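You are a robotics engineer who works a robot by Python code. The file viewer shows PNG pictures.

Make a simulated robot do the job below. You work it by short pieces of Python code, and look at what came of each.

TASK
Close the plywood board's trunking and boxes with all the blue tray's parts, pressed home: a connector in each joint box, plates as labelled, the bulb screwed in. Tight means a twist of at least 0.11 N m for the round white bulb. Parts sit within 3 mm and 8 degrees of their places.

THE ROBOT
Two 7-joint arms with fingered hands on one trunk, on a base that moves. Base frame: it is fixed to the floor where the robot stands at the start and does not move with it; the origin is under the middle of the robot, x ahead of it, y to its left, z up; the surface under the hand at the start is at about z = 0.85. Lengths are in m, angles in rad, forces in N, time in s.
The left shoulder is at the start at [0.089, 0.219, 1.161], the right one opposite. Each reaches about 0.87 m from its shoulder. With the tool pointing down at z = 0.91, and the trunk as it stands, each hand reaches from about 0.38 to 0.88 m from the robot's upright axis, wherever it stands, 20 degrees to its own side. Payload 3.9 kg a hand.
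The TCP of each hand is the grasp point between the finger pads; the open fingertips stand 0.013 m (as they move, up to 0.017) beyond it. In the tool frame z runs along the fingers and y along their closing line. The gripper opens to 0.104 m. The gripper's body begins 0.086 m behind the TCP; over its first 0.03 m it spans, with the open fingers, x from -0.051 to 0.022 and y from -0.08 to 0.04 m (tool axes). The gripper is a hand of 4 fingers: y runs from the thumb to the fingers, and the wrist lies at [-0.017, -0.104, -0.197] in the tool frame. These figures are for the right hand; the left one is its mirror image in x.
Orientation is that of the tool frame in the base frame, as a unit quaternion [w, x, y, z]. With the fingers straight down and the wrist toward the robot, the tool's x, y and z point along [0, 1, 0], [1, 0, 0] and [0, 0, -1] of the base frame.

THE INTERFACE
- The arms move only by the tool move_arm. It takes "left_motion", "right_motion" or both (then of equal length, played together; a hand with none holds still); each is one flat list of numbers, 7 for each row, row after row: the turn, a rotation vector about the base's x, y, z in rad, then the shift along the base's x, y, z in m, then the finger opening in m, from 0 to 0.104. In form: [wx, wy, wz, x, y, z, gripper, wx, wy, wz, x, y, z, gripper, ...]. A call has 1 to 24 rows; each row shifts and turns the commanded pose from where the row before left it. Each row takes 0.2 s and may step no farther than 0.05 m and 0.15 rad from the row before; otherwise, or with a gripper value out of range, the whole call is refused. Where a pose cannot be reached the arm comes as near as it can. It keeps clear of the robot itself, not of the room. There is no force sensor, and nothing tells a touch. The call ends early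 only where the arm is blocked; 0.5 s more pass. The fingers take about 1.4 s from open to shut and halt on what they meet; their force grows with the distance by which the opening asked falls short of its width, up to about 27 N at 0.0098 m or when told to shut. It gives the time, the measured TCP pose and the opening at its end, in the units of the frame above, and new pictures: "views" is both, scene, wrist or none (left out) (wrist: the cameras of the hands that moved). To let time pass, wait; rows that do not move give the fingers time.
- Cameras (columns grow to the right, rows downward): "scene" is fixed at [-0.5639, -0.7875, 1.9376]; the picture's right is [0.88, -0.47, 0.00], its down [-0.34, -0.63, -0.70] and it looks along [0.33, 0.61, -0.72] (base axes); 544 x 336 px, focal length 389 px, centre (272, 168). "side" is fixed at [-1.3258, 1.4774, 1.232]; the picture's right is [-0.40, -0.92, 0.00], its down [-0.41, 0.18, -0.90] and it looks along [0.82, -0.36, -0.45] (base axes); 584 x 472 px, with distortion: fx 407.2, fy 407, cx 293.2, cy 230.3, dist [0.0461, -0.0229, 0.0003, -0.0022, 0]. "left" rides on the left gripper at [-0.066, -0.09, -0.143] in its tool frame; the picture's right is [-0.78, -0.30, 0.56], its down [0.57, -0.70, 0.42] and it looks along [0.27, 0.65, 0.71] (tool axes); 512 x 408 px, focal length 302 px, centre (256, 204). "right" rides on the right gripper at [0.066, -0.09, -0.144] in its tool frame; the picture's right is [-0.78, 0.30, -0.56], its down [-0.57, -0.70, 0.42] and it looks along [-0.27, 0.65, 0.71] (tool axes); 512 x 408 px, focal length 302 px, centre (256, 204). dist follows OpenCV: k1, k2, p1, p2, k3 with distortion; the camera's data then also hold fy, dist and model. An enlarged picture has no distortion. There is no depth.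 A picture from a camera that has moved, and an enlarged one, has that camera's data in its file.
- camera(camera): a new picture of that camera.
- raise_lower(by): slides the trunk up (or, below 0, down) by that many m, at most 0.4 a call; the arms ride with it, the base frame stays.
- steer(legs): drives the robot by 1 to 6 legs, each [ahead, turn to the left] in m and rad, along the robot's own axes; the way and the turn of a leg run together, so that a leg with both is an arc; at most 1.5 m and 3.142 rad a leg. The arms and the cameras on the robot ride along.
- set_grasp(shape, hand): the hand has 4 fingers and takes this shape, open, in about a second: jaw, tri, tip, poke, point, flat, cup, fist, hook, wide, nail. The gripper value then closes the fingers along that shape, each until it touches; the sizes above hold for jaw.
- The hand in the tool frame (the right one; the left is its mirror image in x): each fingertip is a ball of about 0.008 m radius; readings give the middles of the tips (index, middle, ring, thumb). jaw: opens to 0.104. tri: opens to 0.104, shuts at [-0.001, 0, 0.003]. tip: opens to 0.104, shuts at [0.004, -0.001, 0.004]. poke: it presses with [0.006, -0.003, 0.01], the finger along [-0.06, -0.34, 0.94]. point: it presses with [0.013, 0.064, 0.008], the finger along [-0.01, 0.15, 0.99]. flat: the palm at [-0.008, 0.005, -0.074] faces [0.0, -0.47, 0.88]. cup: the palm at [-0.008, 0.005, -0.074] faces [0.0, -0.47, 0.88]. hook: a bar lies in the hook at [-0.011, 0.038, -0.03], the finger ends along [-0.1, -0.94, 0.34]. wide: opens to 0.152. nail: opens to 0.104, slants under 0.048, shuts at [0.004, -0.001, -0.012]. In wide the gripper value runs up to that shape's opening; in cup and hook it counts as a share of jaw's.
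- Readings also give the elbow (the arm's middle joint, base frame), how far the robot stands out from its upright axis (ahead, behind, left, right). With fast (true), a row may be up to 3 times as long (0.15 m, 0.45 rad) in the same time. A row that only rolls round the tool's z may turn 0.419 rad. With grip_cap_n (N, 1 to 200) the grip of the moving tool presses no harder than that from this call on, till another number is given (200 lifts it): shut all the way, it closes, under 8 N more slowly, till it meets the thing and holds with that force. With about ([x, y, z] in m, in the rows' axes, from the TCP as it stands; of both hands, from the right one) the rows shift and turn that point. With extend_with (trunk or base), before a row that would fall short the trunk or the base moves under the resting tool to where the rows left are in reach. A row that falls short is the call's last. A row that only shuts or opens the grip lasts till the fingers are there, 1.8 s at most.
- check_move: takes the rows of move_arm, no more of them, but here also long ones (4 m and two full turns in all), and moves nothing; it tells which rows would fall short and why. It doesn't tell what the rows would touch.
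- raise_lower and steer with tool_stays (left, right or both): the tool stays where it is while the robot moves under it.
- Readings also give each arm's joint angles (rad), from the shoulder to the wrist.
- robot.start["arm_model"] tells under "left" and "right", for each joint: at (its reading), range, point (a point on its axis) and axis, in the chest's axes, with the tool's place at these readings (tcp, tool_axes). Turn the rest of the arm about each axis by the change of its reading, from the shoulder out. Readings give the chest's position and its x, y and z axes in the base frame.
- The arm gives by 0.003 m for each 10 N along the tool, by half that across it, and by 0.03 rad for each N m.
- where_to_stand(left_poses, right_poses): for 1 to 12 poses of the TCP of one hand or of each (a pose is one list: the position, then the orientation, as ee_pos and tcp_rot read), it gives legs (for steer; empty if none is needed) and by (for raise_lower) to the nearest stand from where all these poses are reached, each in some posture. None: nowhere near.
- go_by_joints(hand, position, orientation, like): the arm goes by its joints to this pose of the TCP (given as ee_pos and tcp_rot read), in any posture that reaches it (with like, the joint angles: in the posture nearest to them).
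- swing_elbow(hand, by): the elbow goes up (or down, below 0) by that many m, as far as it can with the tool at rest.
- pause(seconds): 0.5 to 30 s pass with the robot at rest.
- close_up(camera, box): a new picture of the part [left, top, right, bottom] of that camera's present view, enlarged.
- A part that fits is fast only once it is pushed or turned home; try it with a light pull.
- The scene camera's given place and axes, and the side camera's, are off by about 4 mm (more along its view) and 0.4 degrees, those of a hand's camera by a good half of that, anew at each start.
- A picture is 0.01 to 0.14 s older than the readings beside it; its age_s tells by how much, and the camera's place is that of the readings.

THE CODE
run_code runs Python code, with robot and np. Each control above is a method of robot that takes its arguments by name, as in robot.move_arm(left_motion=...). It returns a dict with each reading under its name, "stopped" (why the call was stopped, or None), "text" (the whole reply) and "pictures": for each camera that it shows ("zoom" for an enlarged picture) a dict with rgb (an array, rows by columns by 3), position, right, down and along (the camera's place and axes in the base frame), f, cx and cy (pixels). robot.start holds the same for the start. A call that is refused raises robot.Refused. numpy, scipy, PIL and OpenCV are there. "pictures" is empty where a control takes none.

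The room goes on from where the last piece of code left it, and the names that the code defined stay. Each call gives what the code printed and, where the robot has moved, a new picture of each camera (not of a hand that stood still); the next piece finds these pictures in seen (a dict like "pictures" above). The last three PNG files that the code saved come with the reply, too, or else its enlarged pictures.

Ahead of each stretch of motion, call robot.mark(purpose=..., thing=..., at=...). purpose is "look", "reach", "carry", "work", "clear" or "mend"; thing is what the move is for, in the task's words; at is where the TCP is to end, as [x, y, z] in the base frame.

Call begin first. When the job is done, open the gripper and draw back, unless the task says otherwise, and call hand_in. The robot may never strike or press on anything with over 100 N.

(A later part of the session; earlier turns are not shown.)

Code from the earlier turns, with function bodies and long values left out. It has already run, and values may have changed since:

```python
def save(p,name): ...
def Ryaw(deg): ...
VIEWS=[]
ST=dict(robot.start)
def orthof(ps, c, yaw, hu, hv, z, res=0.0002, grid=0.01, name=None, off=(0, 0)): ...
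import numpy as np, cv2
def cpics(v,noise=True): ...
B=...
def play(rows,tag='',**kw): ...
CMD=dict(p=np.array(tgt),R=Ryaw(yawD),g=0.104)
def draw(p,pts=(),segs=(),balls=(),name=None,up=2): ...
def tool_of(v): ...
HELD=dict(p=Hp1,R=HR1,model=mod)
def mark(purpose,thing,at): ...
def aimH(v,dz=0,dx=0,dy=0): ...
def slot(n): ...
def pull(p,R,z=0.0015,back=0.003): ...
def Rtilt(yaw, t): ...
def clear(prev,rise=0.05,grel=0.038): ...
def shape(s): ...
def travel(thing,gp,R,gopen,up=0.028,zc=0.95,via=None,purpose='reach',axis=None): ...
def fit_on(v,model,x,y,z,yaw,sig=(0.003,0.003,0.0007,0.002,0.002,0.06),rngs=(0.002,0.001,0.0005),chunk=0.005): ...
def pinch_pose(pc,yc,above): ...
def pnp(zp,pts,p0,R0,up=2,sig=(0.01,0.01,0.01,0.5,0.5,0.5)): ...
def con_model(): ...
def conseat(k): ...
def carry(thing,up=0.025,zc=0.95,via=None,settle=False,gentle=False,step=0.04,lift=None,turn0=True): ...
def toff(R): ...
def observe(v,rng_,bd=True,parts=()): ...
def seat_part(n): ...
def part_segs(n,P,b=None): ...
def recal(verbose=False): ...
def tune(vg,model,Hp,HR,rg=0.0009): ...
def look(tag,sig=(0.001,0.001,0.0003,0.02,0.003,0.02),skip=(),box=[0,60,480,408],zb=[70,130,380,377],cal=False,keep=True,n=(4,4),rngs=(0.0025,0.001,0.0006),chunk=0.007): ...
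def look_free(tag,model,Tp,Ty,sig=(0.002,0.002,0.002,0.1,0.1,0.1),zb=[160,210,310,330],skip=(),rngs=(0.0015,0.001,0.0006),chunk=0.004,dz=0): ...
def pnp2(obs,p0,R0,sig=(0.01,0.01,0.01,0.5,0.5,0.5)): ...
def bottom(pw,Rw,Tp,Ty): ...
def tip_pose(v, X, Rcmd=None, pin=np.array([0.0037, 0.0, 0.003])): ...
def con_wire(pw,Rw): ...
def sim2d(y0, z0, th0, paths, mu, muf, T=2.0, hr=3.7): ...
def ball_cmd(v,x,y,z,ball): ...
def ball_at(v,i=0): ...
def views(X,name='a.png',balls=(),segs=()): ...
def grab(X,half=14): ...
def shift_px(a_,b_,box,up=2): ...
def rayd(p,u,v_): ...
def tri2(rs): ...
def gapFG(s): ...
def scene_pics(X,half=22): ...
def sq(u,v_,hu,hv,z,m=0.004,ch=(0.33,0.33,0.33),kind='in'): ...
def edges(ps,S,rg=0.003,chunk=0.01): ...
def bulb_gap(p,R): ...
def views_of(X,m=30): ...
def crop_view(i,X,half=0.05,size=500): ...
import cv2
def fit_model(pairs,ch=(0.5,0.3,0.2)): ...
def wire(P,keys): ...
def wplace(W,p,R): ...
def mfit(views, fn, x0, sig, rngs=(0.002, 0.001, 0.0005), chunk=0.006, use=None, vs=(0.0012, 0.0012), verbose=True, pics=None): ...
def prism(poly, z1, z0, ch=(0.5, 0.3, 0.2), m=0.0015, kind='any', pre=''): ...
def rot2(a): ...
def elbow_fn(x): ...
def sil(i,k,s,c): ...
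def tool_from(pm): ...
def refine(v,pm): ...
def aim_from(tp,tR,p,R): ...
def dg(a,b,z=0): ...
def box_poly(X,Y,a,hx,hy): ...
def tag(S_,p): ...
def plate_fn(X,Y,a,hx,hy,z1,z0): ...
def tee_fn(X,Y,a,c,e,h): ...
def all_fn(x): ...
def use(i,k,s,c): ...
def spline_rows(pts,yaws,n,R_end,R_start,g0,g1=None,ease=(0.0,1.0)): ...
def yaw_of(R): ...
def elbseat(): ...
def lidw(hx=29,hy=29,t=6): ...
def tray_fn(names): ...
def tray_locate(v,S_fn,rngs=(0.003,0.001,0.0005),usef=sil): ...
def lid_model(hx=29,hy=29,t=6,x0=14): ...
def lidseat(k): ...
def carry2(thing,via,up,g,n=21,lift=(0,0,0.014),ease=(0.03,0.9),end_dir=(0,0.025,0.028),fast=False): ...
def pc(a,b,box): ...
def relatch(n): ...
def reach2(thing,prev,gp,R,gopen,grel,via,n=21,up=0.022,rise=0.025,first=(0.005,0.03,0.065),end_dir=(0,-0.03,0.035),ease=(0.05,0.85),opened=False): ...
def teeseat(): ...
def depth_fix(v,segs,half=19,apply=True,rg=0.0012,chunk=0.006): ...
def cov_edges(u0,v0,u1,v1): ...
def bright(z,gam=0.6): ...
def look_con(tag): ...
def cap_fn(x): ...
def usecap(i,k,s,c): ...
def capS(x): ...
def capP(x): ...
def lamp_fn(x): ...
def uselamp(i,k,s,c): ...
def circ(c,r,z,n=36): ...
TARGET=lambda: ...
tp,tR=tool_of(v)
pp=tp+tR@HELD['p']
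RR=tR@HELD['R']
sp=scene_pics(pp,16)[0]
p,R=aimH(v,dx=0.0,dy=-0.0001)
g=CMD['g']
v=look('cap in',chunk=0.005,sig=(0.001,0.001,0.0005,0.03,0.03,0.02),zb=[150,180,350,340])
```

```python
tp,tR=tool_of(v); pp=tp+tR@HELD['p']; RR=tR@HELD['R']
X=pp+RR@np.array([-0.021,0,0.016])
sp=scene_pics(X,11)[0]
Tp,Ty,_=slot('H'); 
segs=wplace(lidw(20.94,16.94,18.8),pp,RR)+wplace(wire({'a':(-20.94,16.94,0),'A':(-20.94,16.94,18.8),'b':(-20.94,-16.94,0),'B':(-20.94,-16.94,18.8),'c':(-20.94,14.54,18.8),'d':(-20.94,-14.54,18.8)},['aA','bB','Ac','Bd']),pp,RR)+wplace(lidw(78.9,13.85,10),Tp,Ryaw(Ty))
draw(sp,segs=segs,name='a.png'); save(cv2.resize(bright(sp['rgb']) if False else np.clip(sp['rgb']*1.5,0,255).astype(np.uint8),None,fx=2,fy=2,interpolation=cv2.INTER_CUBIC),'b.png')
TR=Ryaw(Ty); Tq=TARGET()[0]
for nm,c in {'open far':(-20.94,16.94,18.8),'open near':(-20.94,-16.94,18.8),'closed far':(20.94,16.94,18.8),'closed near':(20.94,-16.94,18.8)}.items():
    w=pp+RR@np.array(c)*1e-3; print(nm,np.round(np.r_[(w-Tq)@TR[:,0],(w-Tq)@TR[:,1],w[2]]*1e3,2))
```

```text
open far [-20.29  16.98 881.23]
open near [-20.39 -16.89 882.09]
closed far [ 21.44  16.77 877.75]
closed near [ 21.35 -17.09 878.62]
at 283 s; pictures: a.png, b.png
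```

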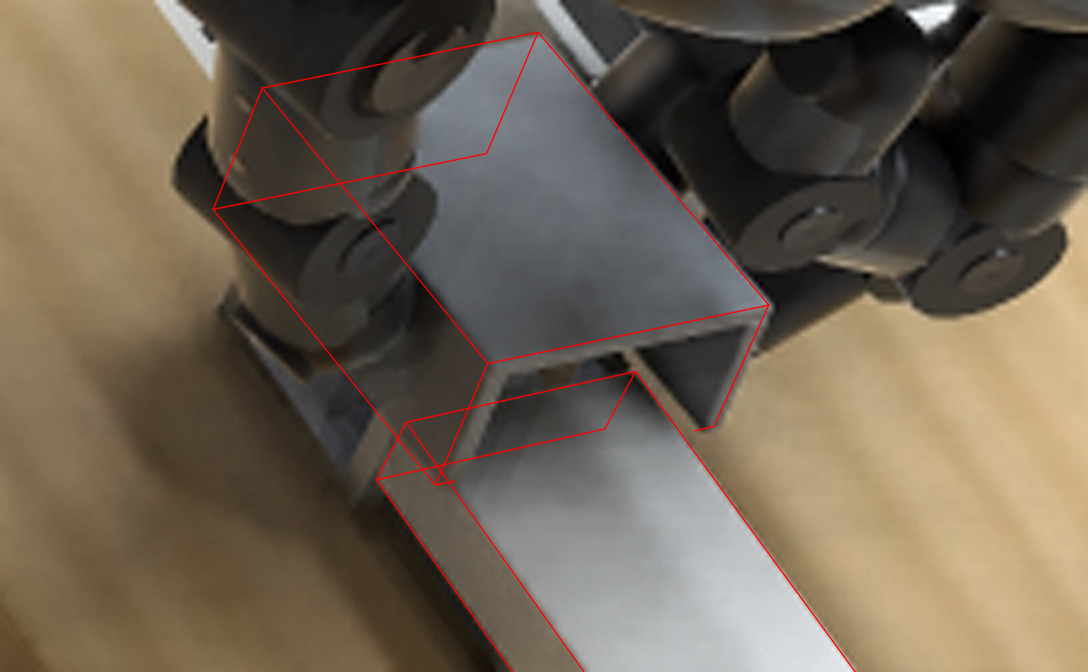

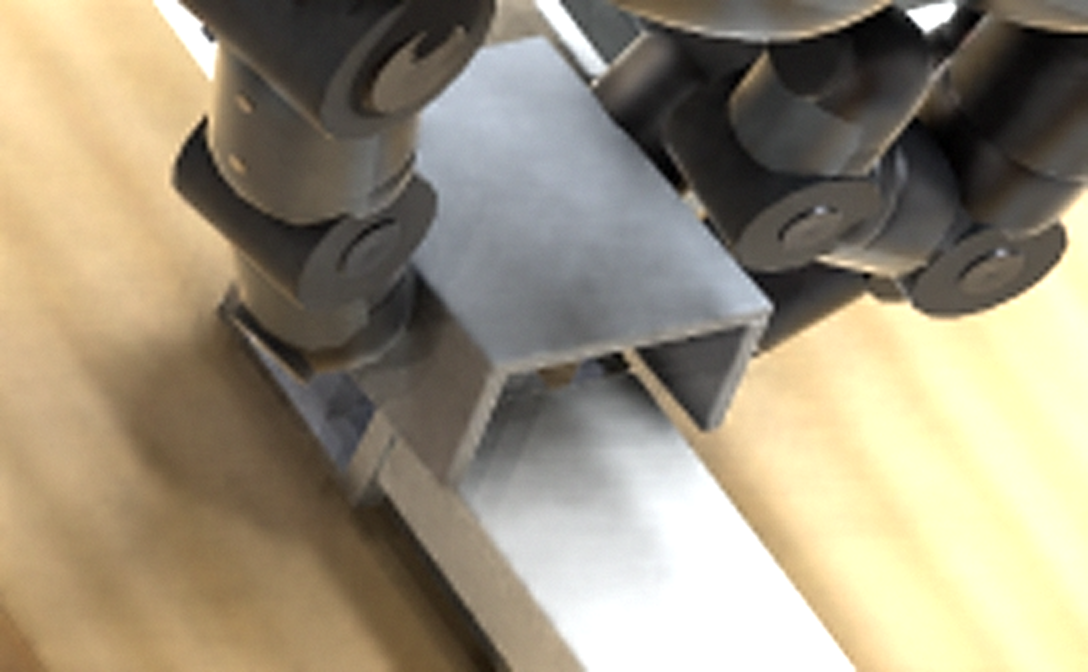

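```python
ray=tR.T@(pp-cpics(v)[0]['position']); ray/=ray[2]; HELD['p']=HELD['p']+ray*0.0012; print(HELD['p'])
mark('mend','end cap',p)
a=CMD['p'].copy(); ey=TR[:,1]; ex=TR[:,0]
play([(a+[0,0,0.003]-ey*0.0007-ex*0.0003,R,g),(a+[0,0,0.0035]-ey*0.0015-ex*0.0006,R,g),(a+[0,0,0.001]-ey*0.0012-ex*0.0006,R,g),(a+[0,0,-0.001]-ey*0.001-ex*0.0006,R,g)],'slide')
v=look('cap slide',chunk=0.005,sig=(0.001,0.001,0.0003,0.03,0.05,0.02),zb=[150,180,350,340]); print(ST['right_fingertips'])
sp=scene_pics(X,11)[0]; save(cv2.resize(np.clip(sp['rgb']*1.3,0,255).astype(np.uint8),None,fx=2,fy=2,interpolation=cv2.INTER_CUBIC),'b.png')
```

```text
[ 0.00091072  0.00034245 -0.00223147]
slide t=284.5 tcp [ 357.9 -324.9  890. ] err mm [0.6 5.6 1.7] mrad [ 8. -1. -9.] gap 28.1 cz 1.341 q [-1.    0.54 -0.04  2.27 -0.12 -0.7   0.89] 
located with 71 edges, view noise [-0.9 -0.6 -1.1 -0.2  0.9  0.1]
held: pos [ 1.25 -0.43 -2.31] rot deg [ 1.44 -1.88  1.5 ] n [7 6 1 3 6 3] med 0.01 sd [0.1 0.2 0.3 4.1 2.7 2.5]
part - seat (x along, y across, up) mm [ 1.000e-02 -9.600e-01  1.003e+01] turn deg [ 0.51 -1.59 -0.17]  tool-cmd [-0.8  7.7  1.7] [ 7.1  0.7 -9. ]
[[0.0093, 0.0219, 0.0043], [-0.0113, 0.0222, 0.0044], [-0.0302, -0.0048, -0.064], [-0.0005, -0.0225, 0.0021]]
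at 284 s; pictures: scene, right, side, a.png, b.png
```

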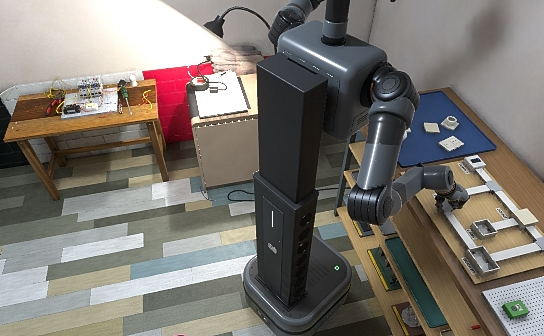

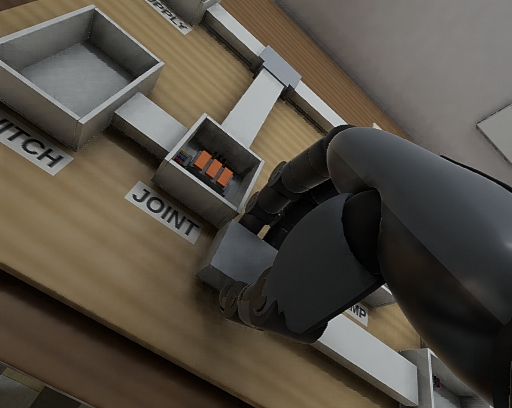

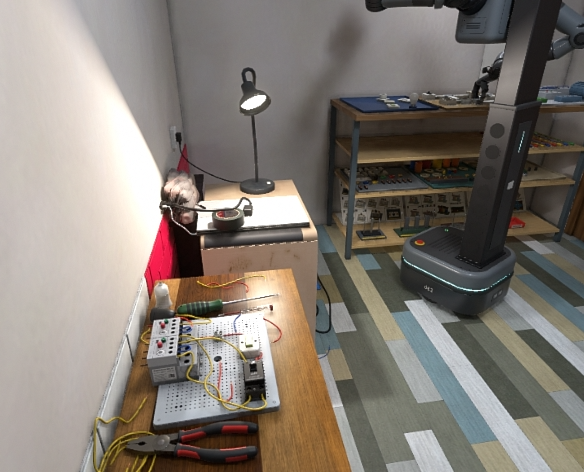

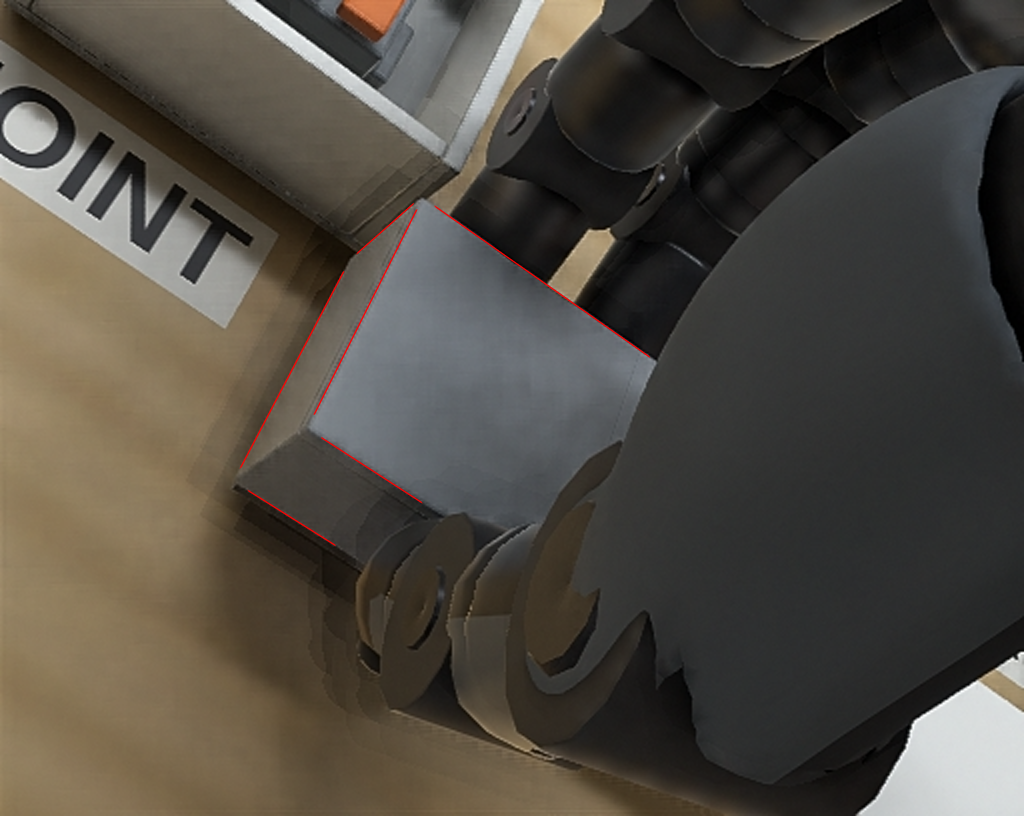

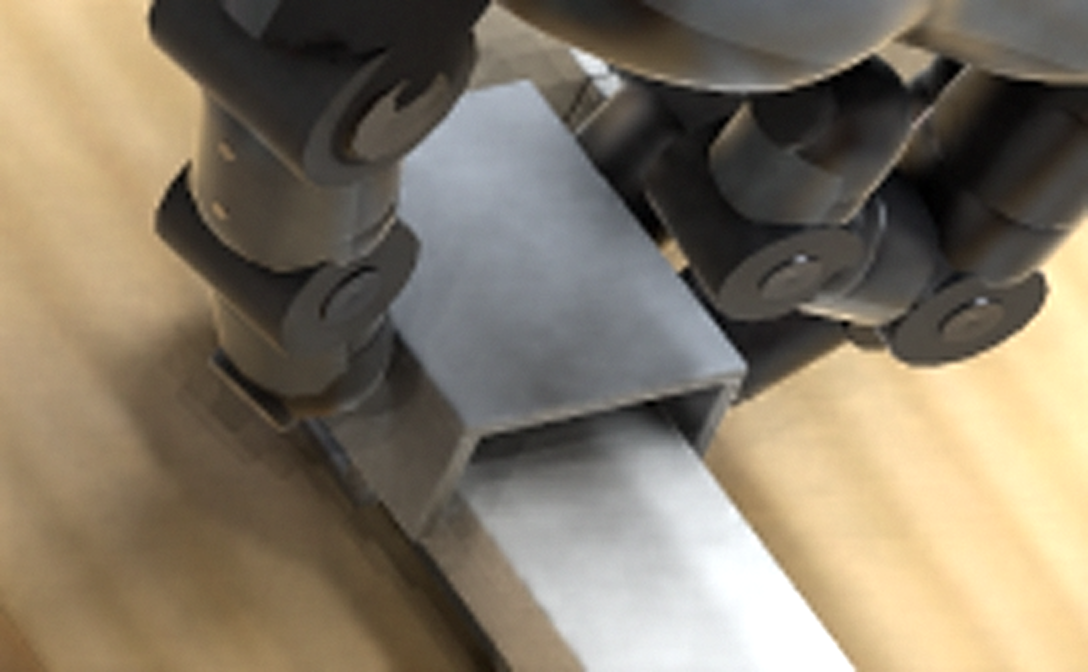

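```python
p,R=aimH(v,dx=-0.0001,dy=-0.0003); mark('work','end cap',p)
play([(p+[0,0,z],R,g) for z in (0.0065,0.003,0.0,-0.004,-0.009,-0.013,-0.0165)],'press'); HELD['p']=HELD['p']+[0,0,-0.003]
v=look('cap press',chunk=0.005,sig=(0.001,0.001,0.002,0.03,0.03,0.02),zb=[150,180,350,340]); print(ST['right_fingertips'])
sp=scene_pics(X,11)[0]; spP=sp; Tq,Tyq=TARGET()
draw(dict(sp,rgb=np.clip(sp['rgb']*1.3,0,255).astype(np.uint8)),segs=wplace(lidw(20.94,16.94,18.8),Tq,Ryaw(Tyq)),name='b.png')
```

```text
press t=286.4 tcp [ 357.8 -323.7  878.5] err mm [-0.2  7.  16.7] mrad [  3. -11. -12.] gap 31.2 cz 1.341 q [-0.98  0.52 -0.05  2.22 -0.12 -0.64  0.88] 
located with 65 edges, view noise [ 0.9  0.   0.1 -3.2 -0.3 -0.2]
held: pos [ 1.01 -1.38 -6.36] rot deg [ 2.36 -1.72  1.73] n [6 6 2 3 6 3] med 0.01 sd [0.1 0.2 0.3 4.2 2.9 2.8]
part - seat (x along, y across, up) mm [ 0.16 -0.72  1.35] turn deg [ 0.35 -0.04 -0.37]  tool-cmd [-0.   8.2 15.6] [  1.7  -8.1 -11.4]
[[0.009, 0.0211, 0.003], [-0.0105, 0.0211, 0.0016], [-0.0302, -0.0048, -0.064], [0.0, -0.024, 0.002]]
at 286 s; pictures: scene, right, left, side, a.png, b.png
```

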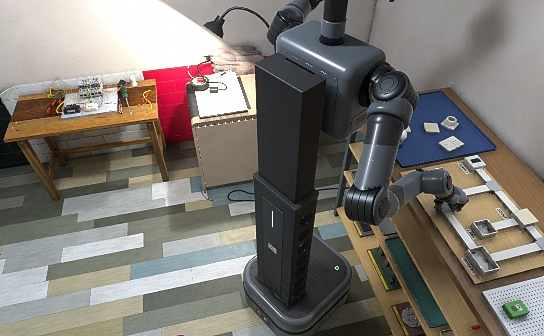

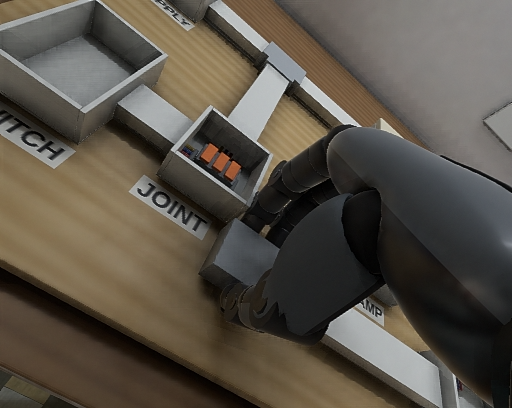

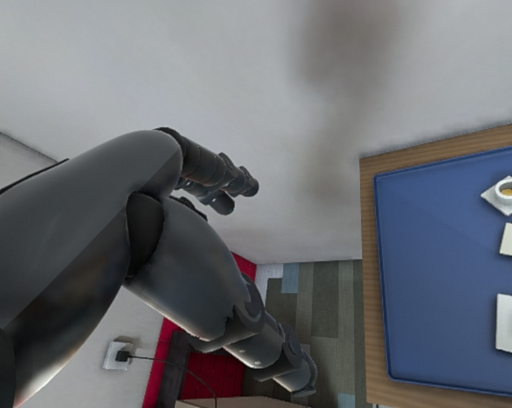

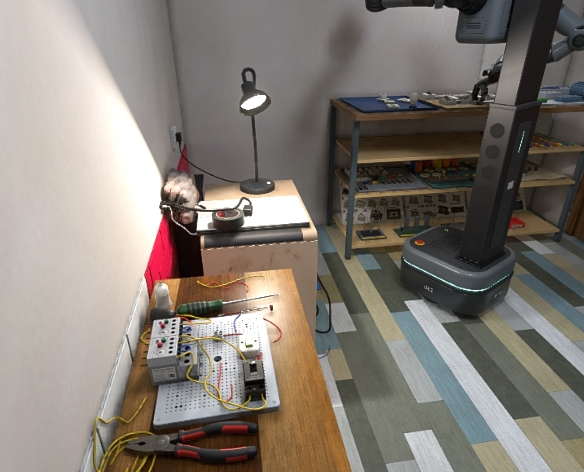

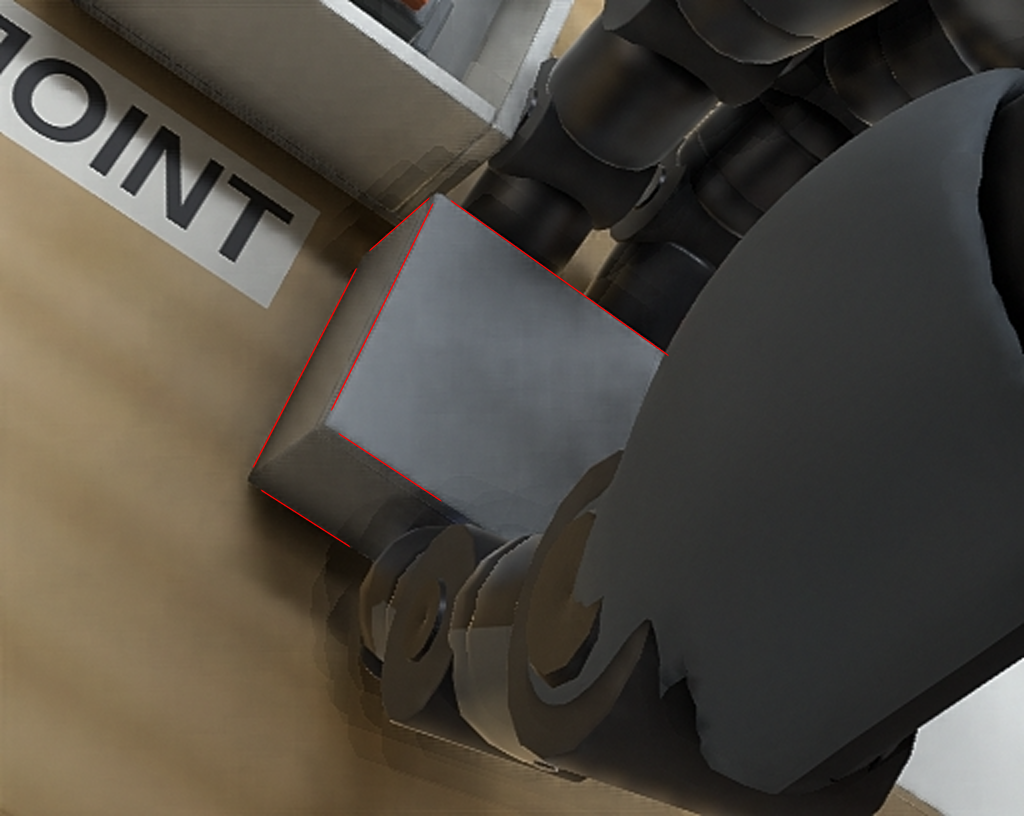

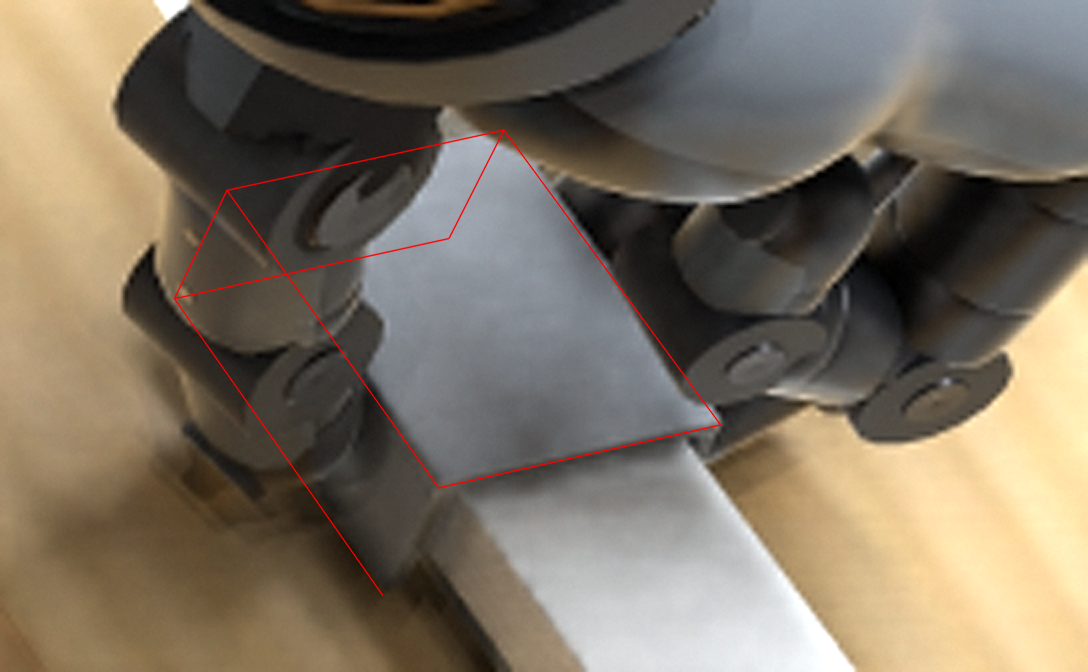

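```python
pull(p,R,0.0015)
v=look('cap pull',chunk=0.005,sig=(0.001,0.001,0.002,0.03,0.03,0.02),zb=[150,180,350,340]); print(ST['right_fingertips'])
sp=scene_pics(X,11)[0]
draw(dict(sp,rgb=np.clip(sp['rgb']*1.3,0,255).astype(np.uint8)),segs=wplace(lidw(20.94,16.94,18.8),Tq,Ryaw(Tyq)),name='b.png')
```

```text
pull t=287.3 tcp [ 357.9 -325.4  879.7] err mm [-0.1  5.3 -0.1] mrad [  6.   2. -15.] gap 26.9 cz 1.341 q [-0.99  0.52 -0.04  2.24 -0.11 -0.65  0.88] 
located with 69 edges, view noise [-0.4 -0.9 -0.6 -1.4 -0.3 -0.3]
held: pos [ 1.31 -1.1  -3.54] rot deg [ 1.81 -1.8   1.65] n [7 5 2 3 6 3] med 0.01 sd [0.1 0.2 0.3 4.2 2.9 2.7]
part - seat (x along, y across, up) mm [ 0.15 -0.7   1.37] turn deg [ 0.52 -0.04 -0.38]  tool-cmd [-0.5  7.9  0.4] [  5.9   3.8 -13. ]
[[0.0085, 0.0227, 0.0036], [-0.0111, 0.0205, 0.0035], [-0.0302, -0.0048, -0.064], [-0.0002, -0.0241, 0.0031]]
at 287 s; pictures: scene, right, left, side, a.png, b.png
```

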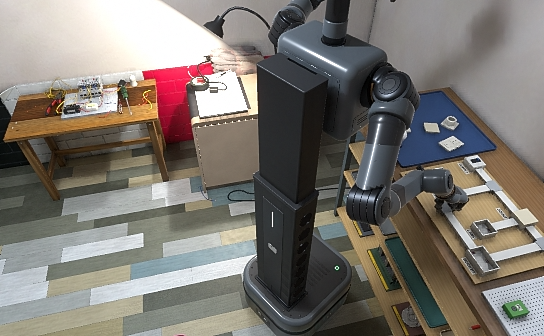

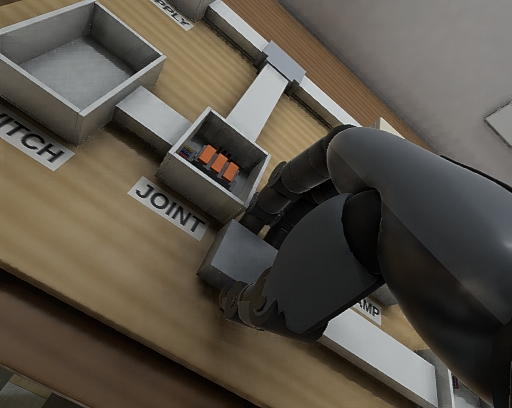

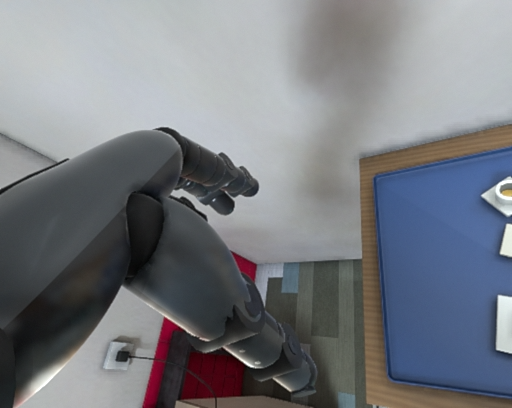

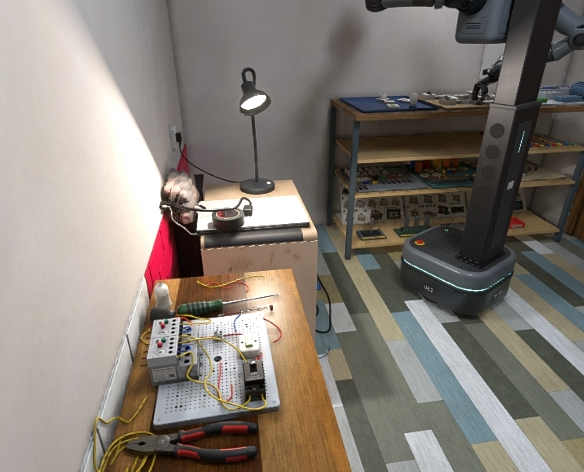

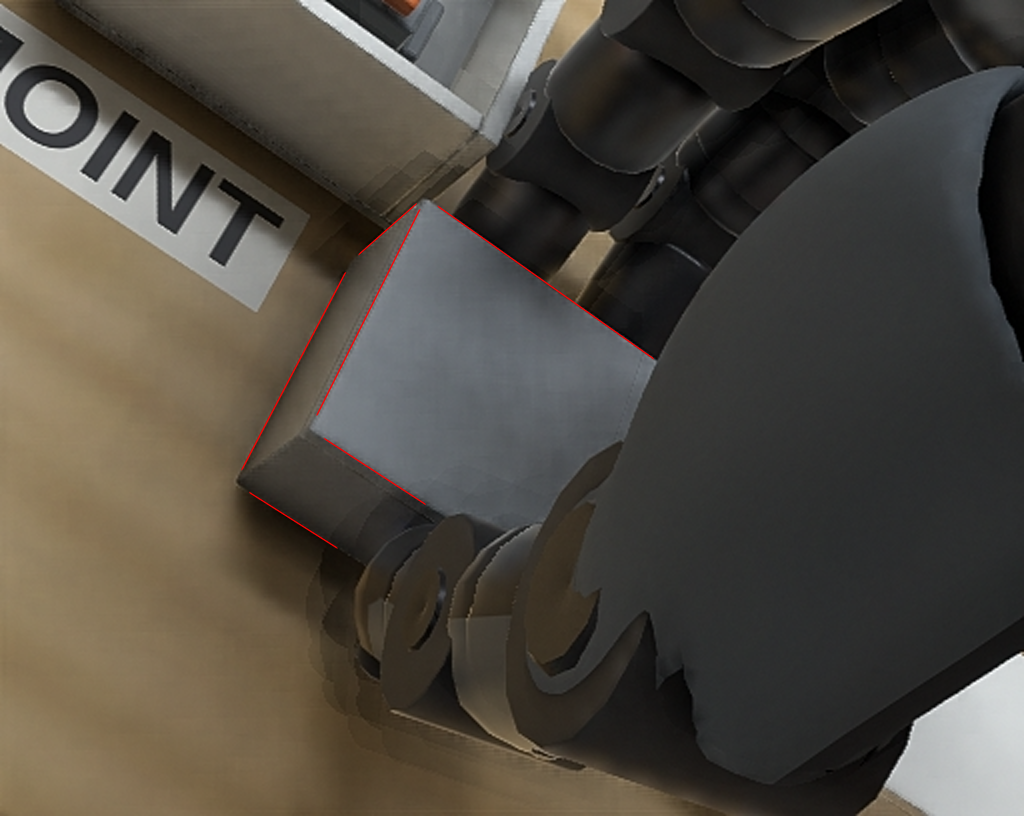

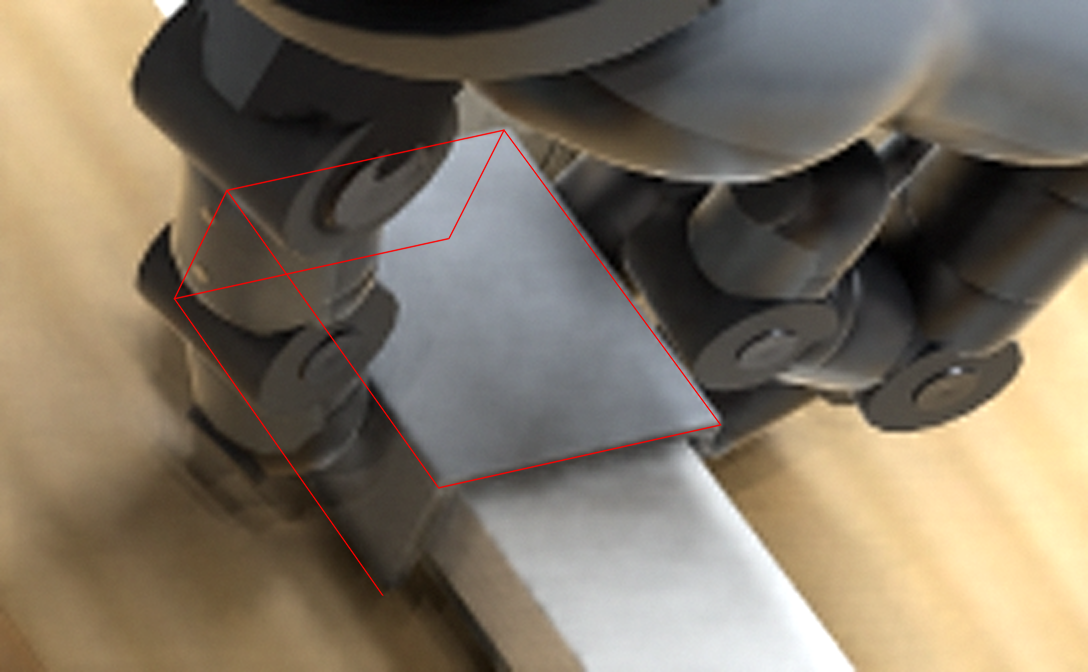

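```python
play([(p+[0,0,0.004],R,g)],'pull2')
v=look('cap pull2',chunk=0.005,sig=(0.001,0.001,0.002,0.03,0.03,0.02),zb=[150,180,350,340]); print(ST['right_fingertips'])
```

```text
pull2 t=288.1 tcp [ 357.3 -323.9  885.1] err mm [-0.7  6.8  2.8] mrad [  6.   2. -15.] gap 29.2 cz 1.341 q [-1.    0.53 -0.04  2.25 -0.1  -0.66  0.88] 
located with 67 edges, view noise [ 0.8 -0.1  0.6 -2.2  0.8  0.4]
held: pos [ 1.1  -1.2  -4.23] rot deg [ 2.53 -1.62  1.08] n [7 6 2 3 6 3] med 0.01 sd [0.1 0.2 0.3 4.2 2.7 2.7]
part - seat (x along, y across, up) mm [-0.34 -0.32  6.68] turn deg [1.15 0.1  0.24]  tool-cmd [-0.1  7.5  2.5] [  5.    2.7 -12.3]
[[0.0085, 0.0227, 0.0036], [-0.0115, 0.0214, 0.003], [-0.0302, -0.0048, -0.064], [-0.0002, -0.0241, 0.0031]]
at 288 s; pictures: scene, right, side, a.png
```

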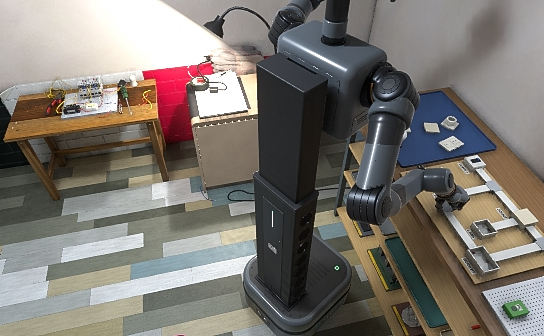

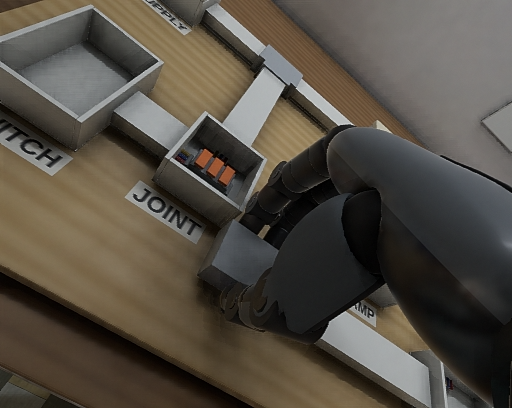

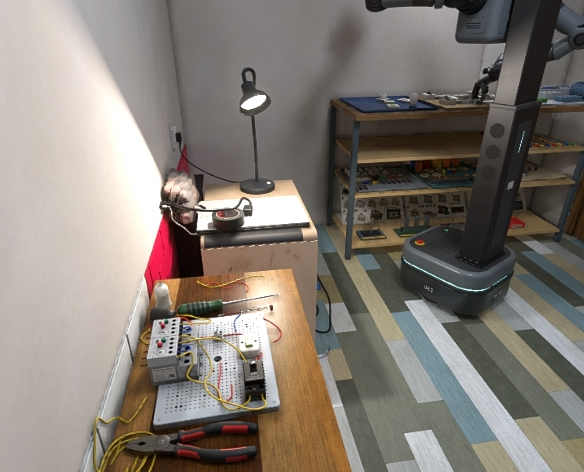

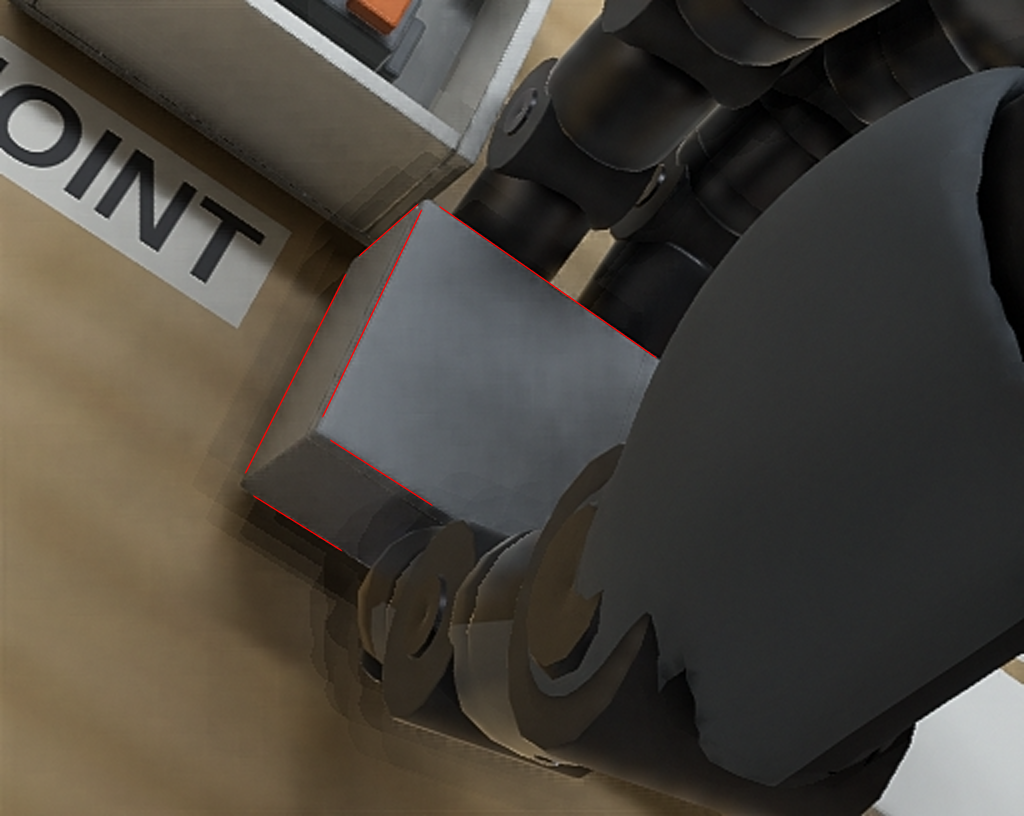

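```python
mark('mend','end cap',p)
play([(p+[0,0,z],R,g) for z in (-0.001,-0.005,-0.009,-0.013,-0.017)],'press'); HELD['p']=HELD['p']+[0,0,-0.0025]
v=look('cap press2',chunk=0.005,sig=(0.001,0.001,0.002,0.03,0.03,0.02),zb=[150,180,350,340]); print(ST['right_fingertips'])
sp=scene_pics(X,11)[0]
draw(dict(sp,rgb=np.clip(sp['rgb']*1.3,0,255).astype(np.uint8)),segs=wplace(lidw(20.94,16.94,18.8),Tq,Ryaw(Tyq)),name='b.png')
```

```text
press t=289.5 tcp [ 358.4 -324.4  876.9] err mm [ 0.4  6.3 15.6] mrad [ 4. -5. -9.] gap 30.8 cz 1.343 q [-0.98  0.53 -0.05  2.21 -0.13 -0.63  0.9 ] 
located with 64 edges, view noise [ 0.8 -0.4 -0.2 -1.3  1.2 -1.4]
held: pos [ 0.78 -1.55 -7.04] rot deg [ 2.3  -1.7   1.22] n [7 6 2 3 6 2] med 0.01 sd [0.1 0.2 0.3 4.6 2.7 2.7]
part - seat (x along, y across, up) mm [ 0.12 -0.66  1.37] turn deg [0.41 0.01 0.32]  tool-cmd [ 0.3  8.4 15.5] [ 2.9 -6.  -8.4]
[[0.0092, 0.0208, 0.0023], [-0.0115, 0.0214, 0.003], [-0.0302, -0.0048, -0.064], [-0.002, -0.0241, 0.0025]]
at 290 s; pictures: scene, right, left, side, a.png, b.png
```

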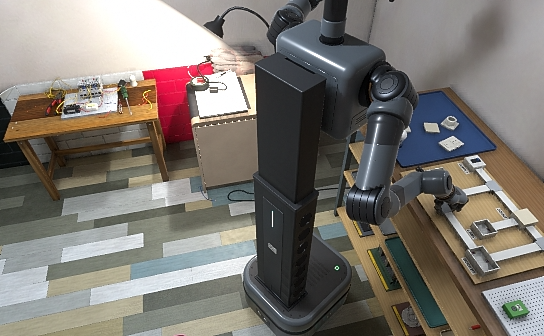

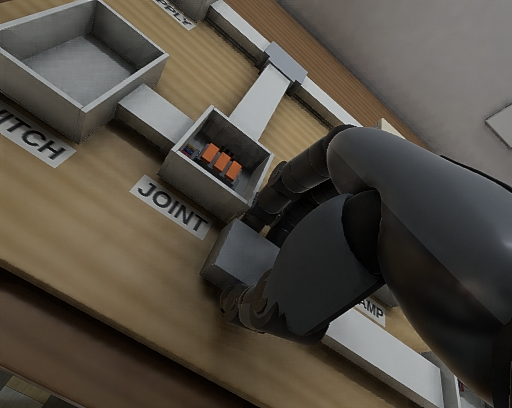

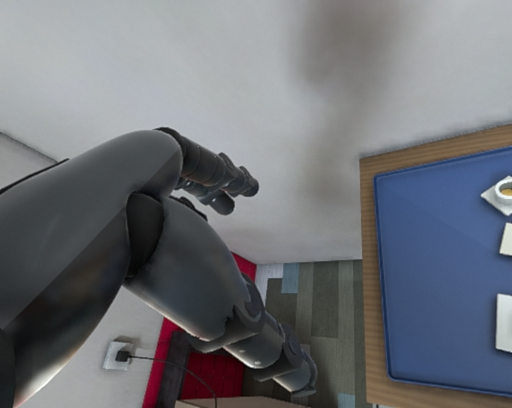

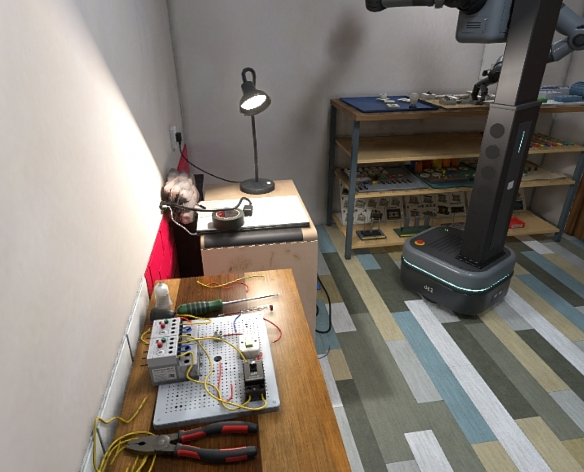

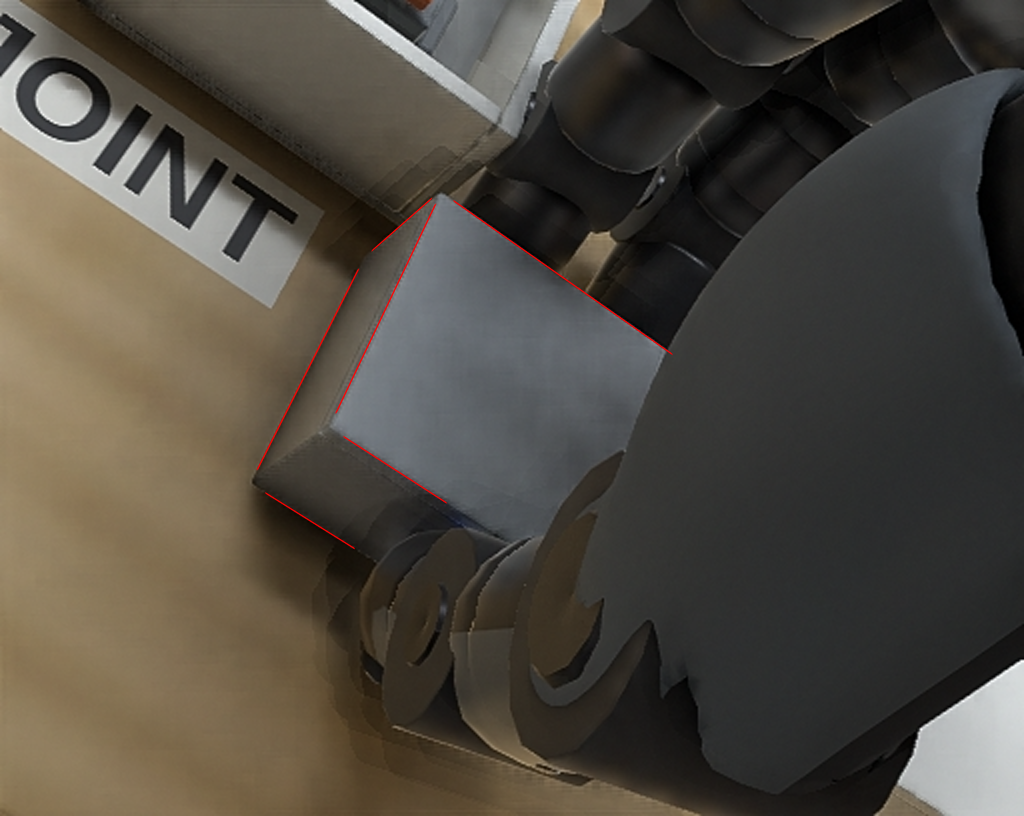

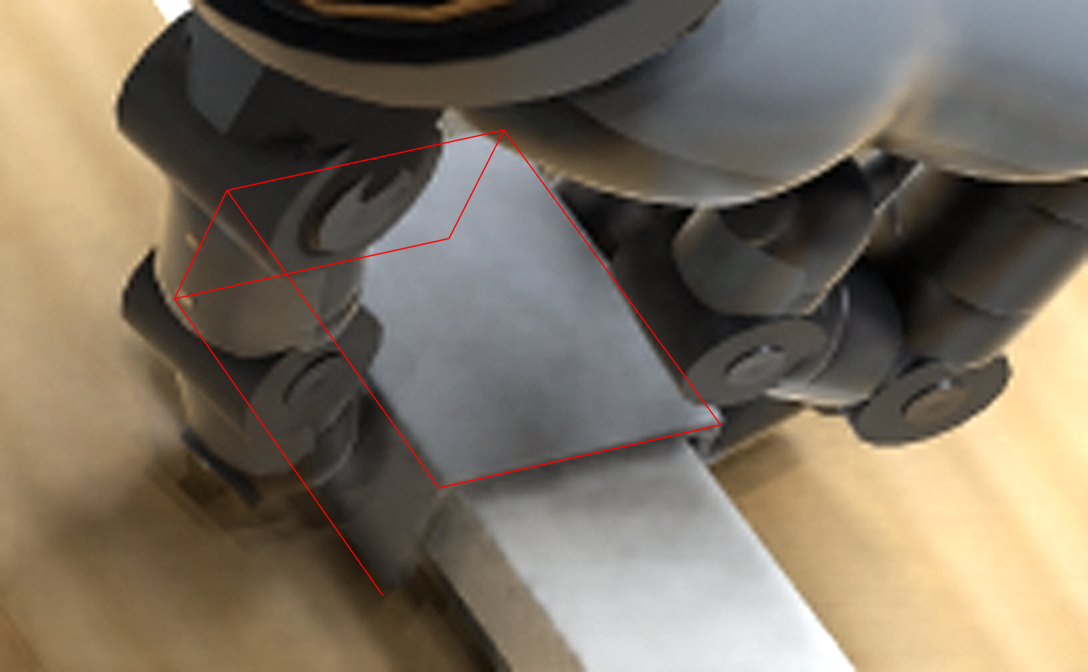

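```python
mark('work','end cap',p); pull(p,R,0.0)
v=look('cap pull3',chunk=0.005,sig=(0.001,0.001,0.002,0.03,0.03,0.02),zb=[150,180,350,340]); print(ST['right_fingertips'])
# meanwhile: model the remaining plates
for X_ in ([0.645,0.035,0.867],[0.523,0.098,0.867],[0.645,-0.078,0.867]):
    vw=views_of(np.array(X_)); print([(round(float(o[0]),1),o[1],o[3]) for o in vw[:12]])
```

```text
pull t=290.4 tcp [ 358.6 -323.5  879. ] err mm [0.6 7.2 0.7] mrad [ 6.  4. -9.] gap 28.9 cz 1.342 q [-0.99  0.54 -0.05  2.23 -0.12 -0.65  0.9 ] 
located with 67 edges, view noise [ 0.2  0.2 -0.3 -1.6  2.1 -1.7]
held: pos [ 1.12 -1.33 -5.17] rot deg [ 1.67 -1.85  1.22] n [7 6 2 3 6 3] med 0.01 sd [0.1 0.2 0.3 4.2 2.7 2.6]
part - seat (x along, y across, up) mm [ 0.14 -0.72  1.49] turn deg [ 0.43 -0.09  0.23]  tool-cmd [-0.2  8.1  0.4] [ 6.2  4.9 -9.7]
[[0.0096, 0.0202, 0.0041], [-0.0115, 0.0214, 0.003], [-0.0302, -0.0048, -0.064], [-0.0004, -0.0243, 0.0043]]
[(5.5, 59, 'F grip'), (5.0, 58, 'F pre'), (4.3, 66, 'G grip'), (4.2, 81, 'lid1 grip'), (4.2, 57, 'G pre'), (4.0, 65, 'G pre'), (3.9, 111, 'E grip'), (3.9, 80, 'lid1 pre'), (3.7, 110, 'E pre'), (3.6, 120, 'H grip'), (3.4, 118, 'H pre'), (3.2, 6, 'h48')]
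[(6.7, 66, 'G grip'), (6.5, 57, 'G pre'), (6.2, 111, 'E grip'), (6.0, 65, 'G pre'), (5.7, 110, 'E pre'), (4.8, 10, 'D grip'), (4.1, 9, 'D pre'), (4.0, 119, 'bulb from H'), (3.8, 4, 'up'), (3.8, 120, 'H grip'), (3.7, 6, 'h48'), (3.6, 118, 'H pre')]
[(7.7, 34, 'C grip'), (6.8, 33, 'C pre'), (4.8, 120, 'H grip'), (4.5, 118, 'H pre'), (4.3, 59, 'F grip'), (4.1, 58, 'F pre'), (3.8, 66, 'G grip'), (3.7, 57, 'G pre'), (3.7, 65, 'G pre'), (3.5, 4, 'up'), (3.5, 101, 'con1 high'), (3.1, 10, 'D grip')]
at 290 s; pictures: scene, left, side, a.png
```

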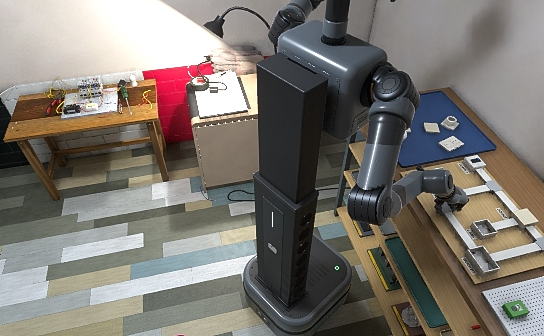

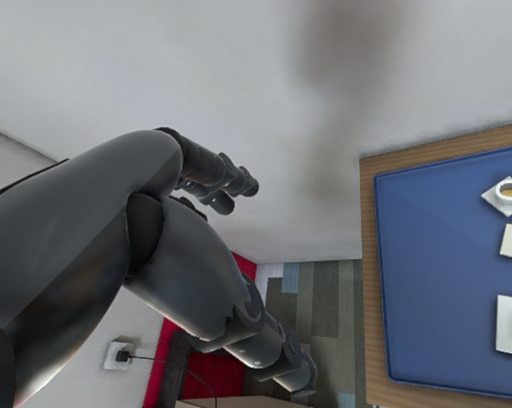

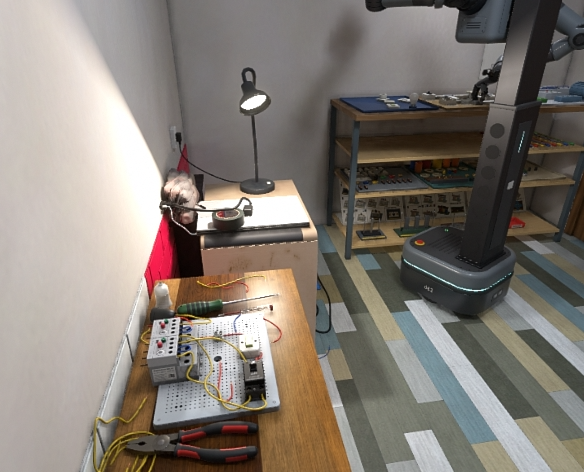

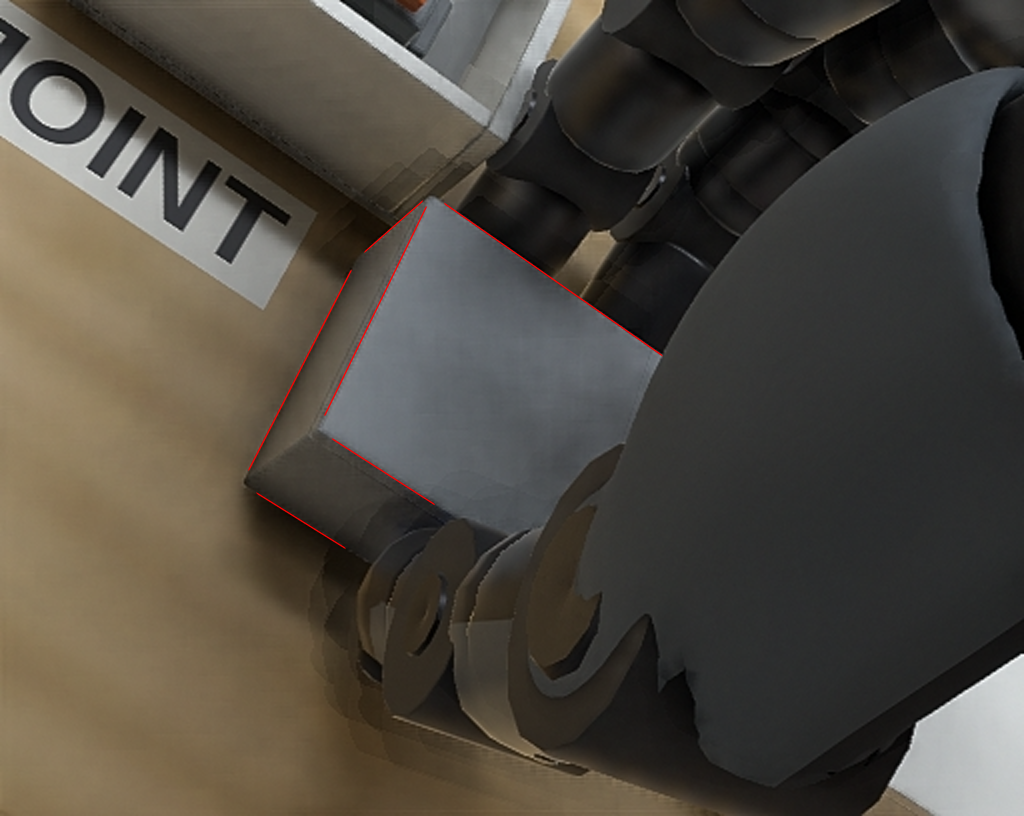

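```python
XL2=np.array([0.645,0.035,0.867]); XSW=np.array([0.523,0.098,0.867]); XSO=np.array([0.645,-0.078,0.867])
S1=scene_pics(XL2,18); S2=scene_pics(XSW,20); S3=scene_pics(XSO,20)
z=B['zf']+0.0127
r1=[orthof(cpics(VIEWS[i]),XL2,0,0.06,0.06,z,res=0.0003) for i in (58,66,81)]+[orthof(S1,XL2,0,0.06,0.06,z,res=0.0003)]
r2=[orthof(cpics(VIEWS[i]),XSW,0,0.06,0.06,z,res=0.0003) for i in (57,110,118)]+[orthof(S2,XSW,0,0.06,0.06,z,res=0.0003)]
r3=[orthof(cpics(VIEWS[i]),XSO,0,0.06,0.06,z,res=0.0003) for i in (33,118,58)]+[orthof(S3,XSO,0,0.06,0.06,z,res=0.0003)]
save(np.concatenate([np.concatenate(r,1) for r in (r1,r2,r3)],0),'a.png')
```

```text
at 290 s; pictures: a.png
```

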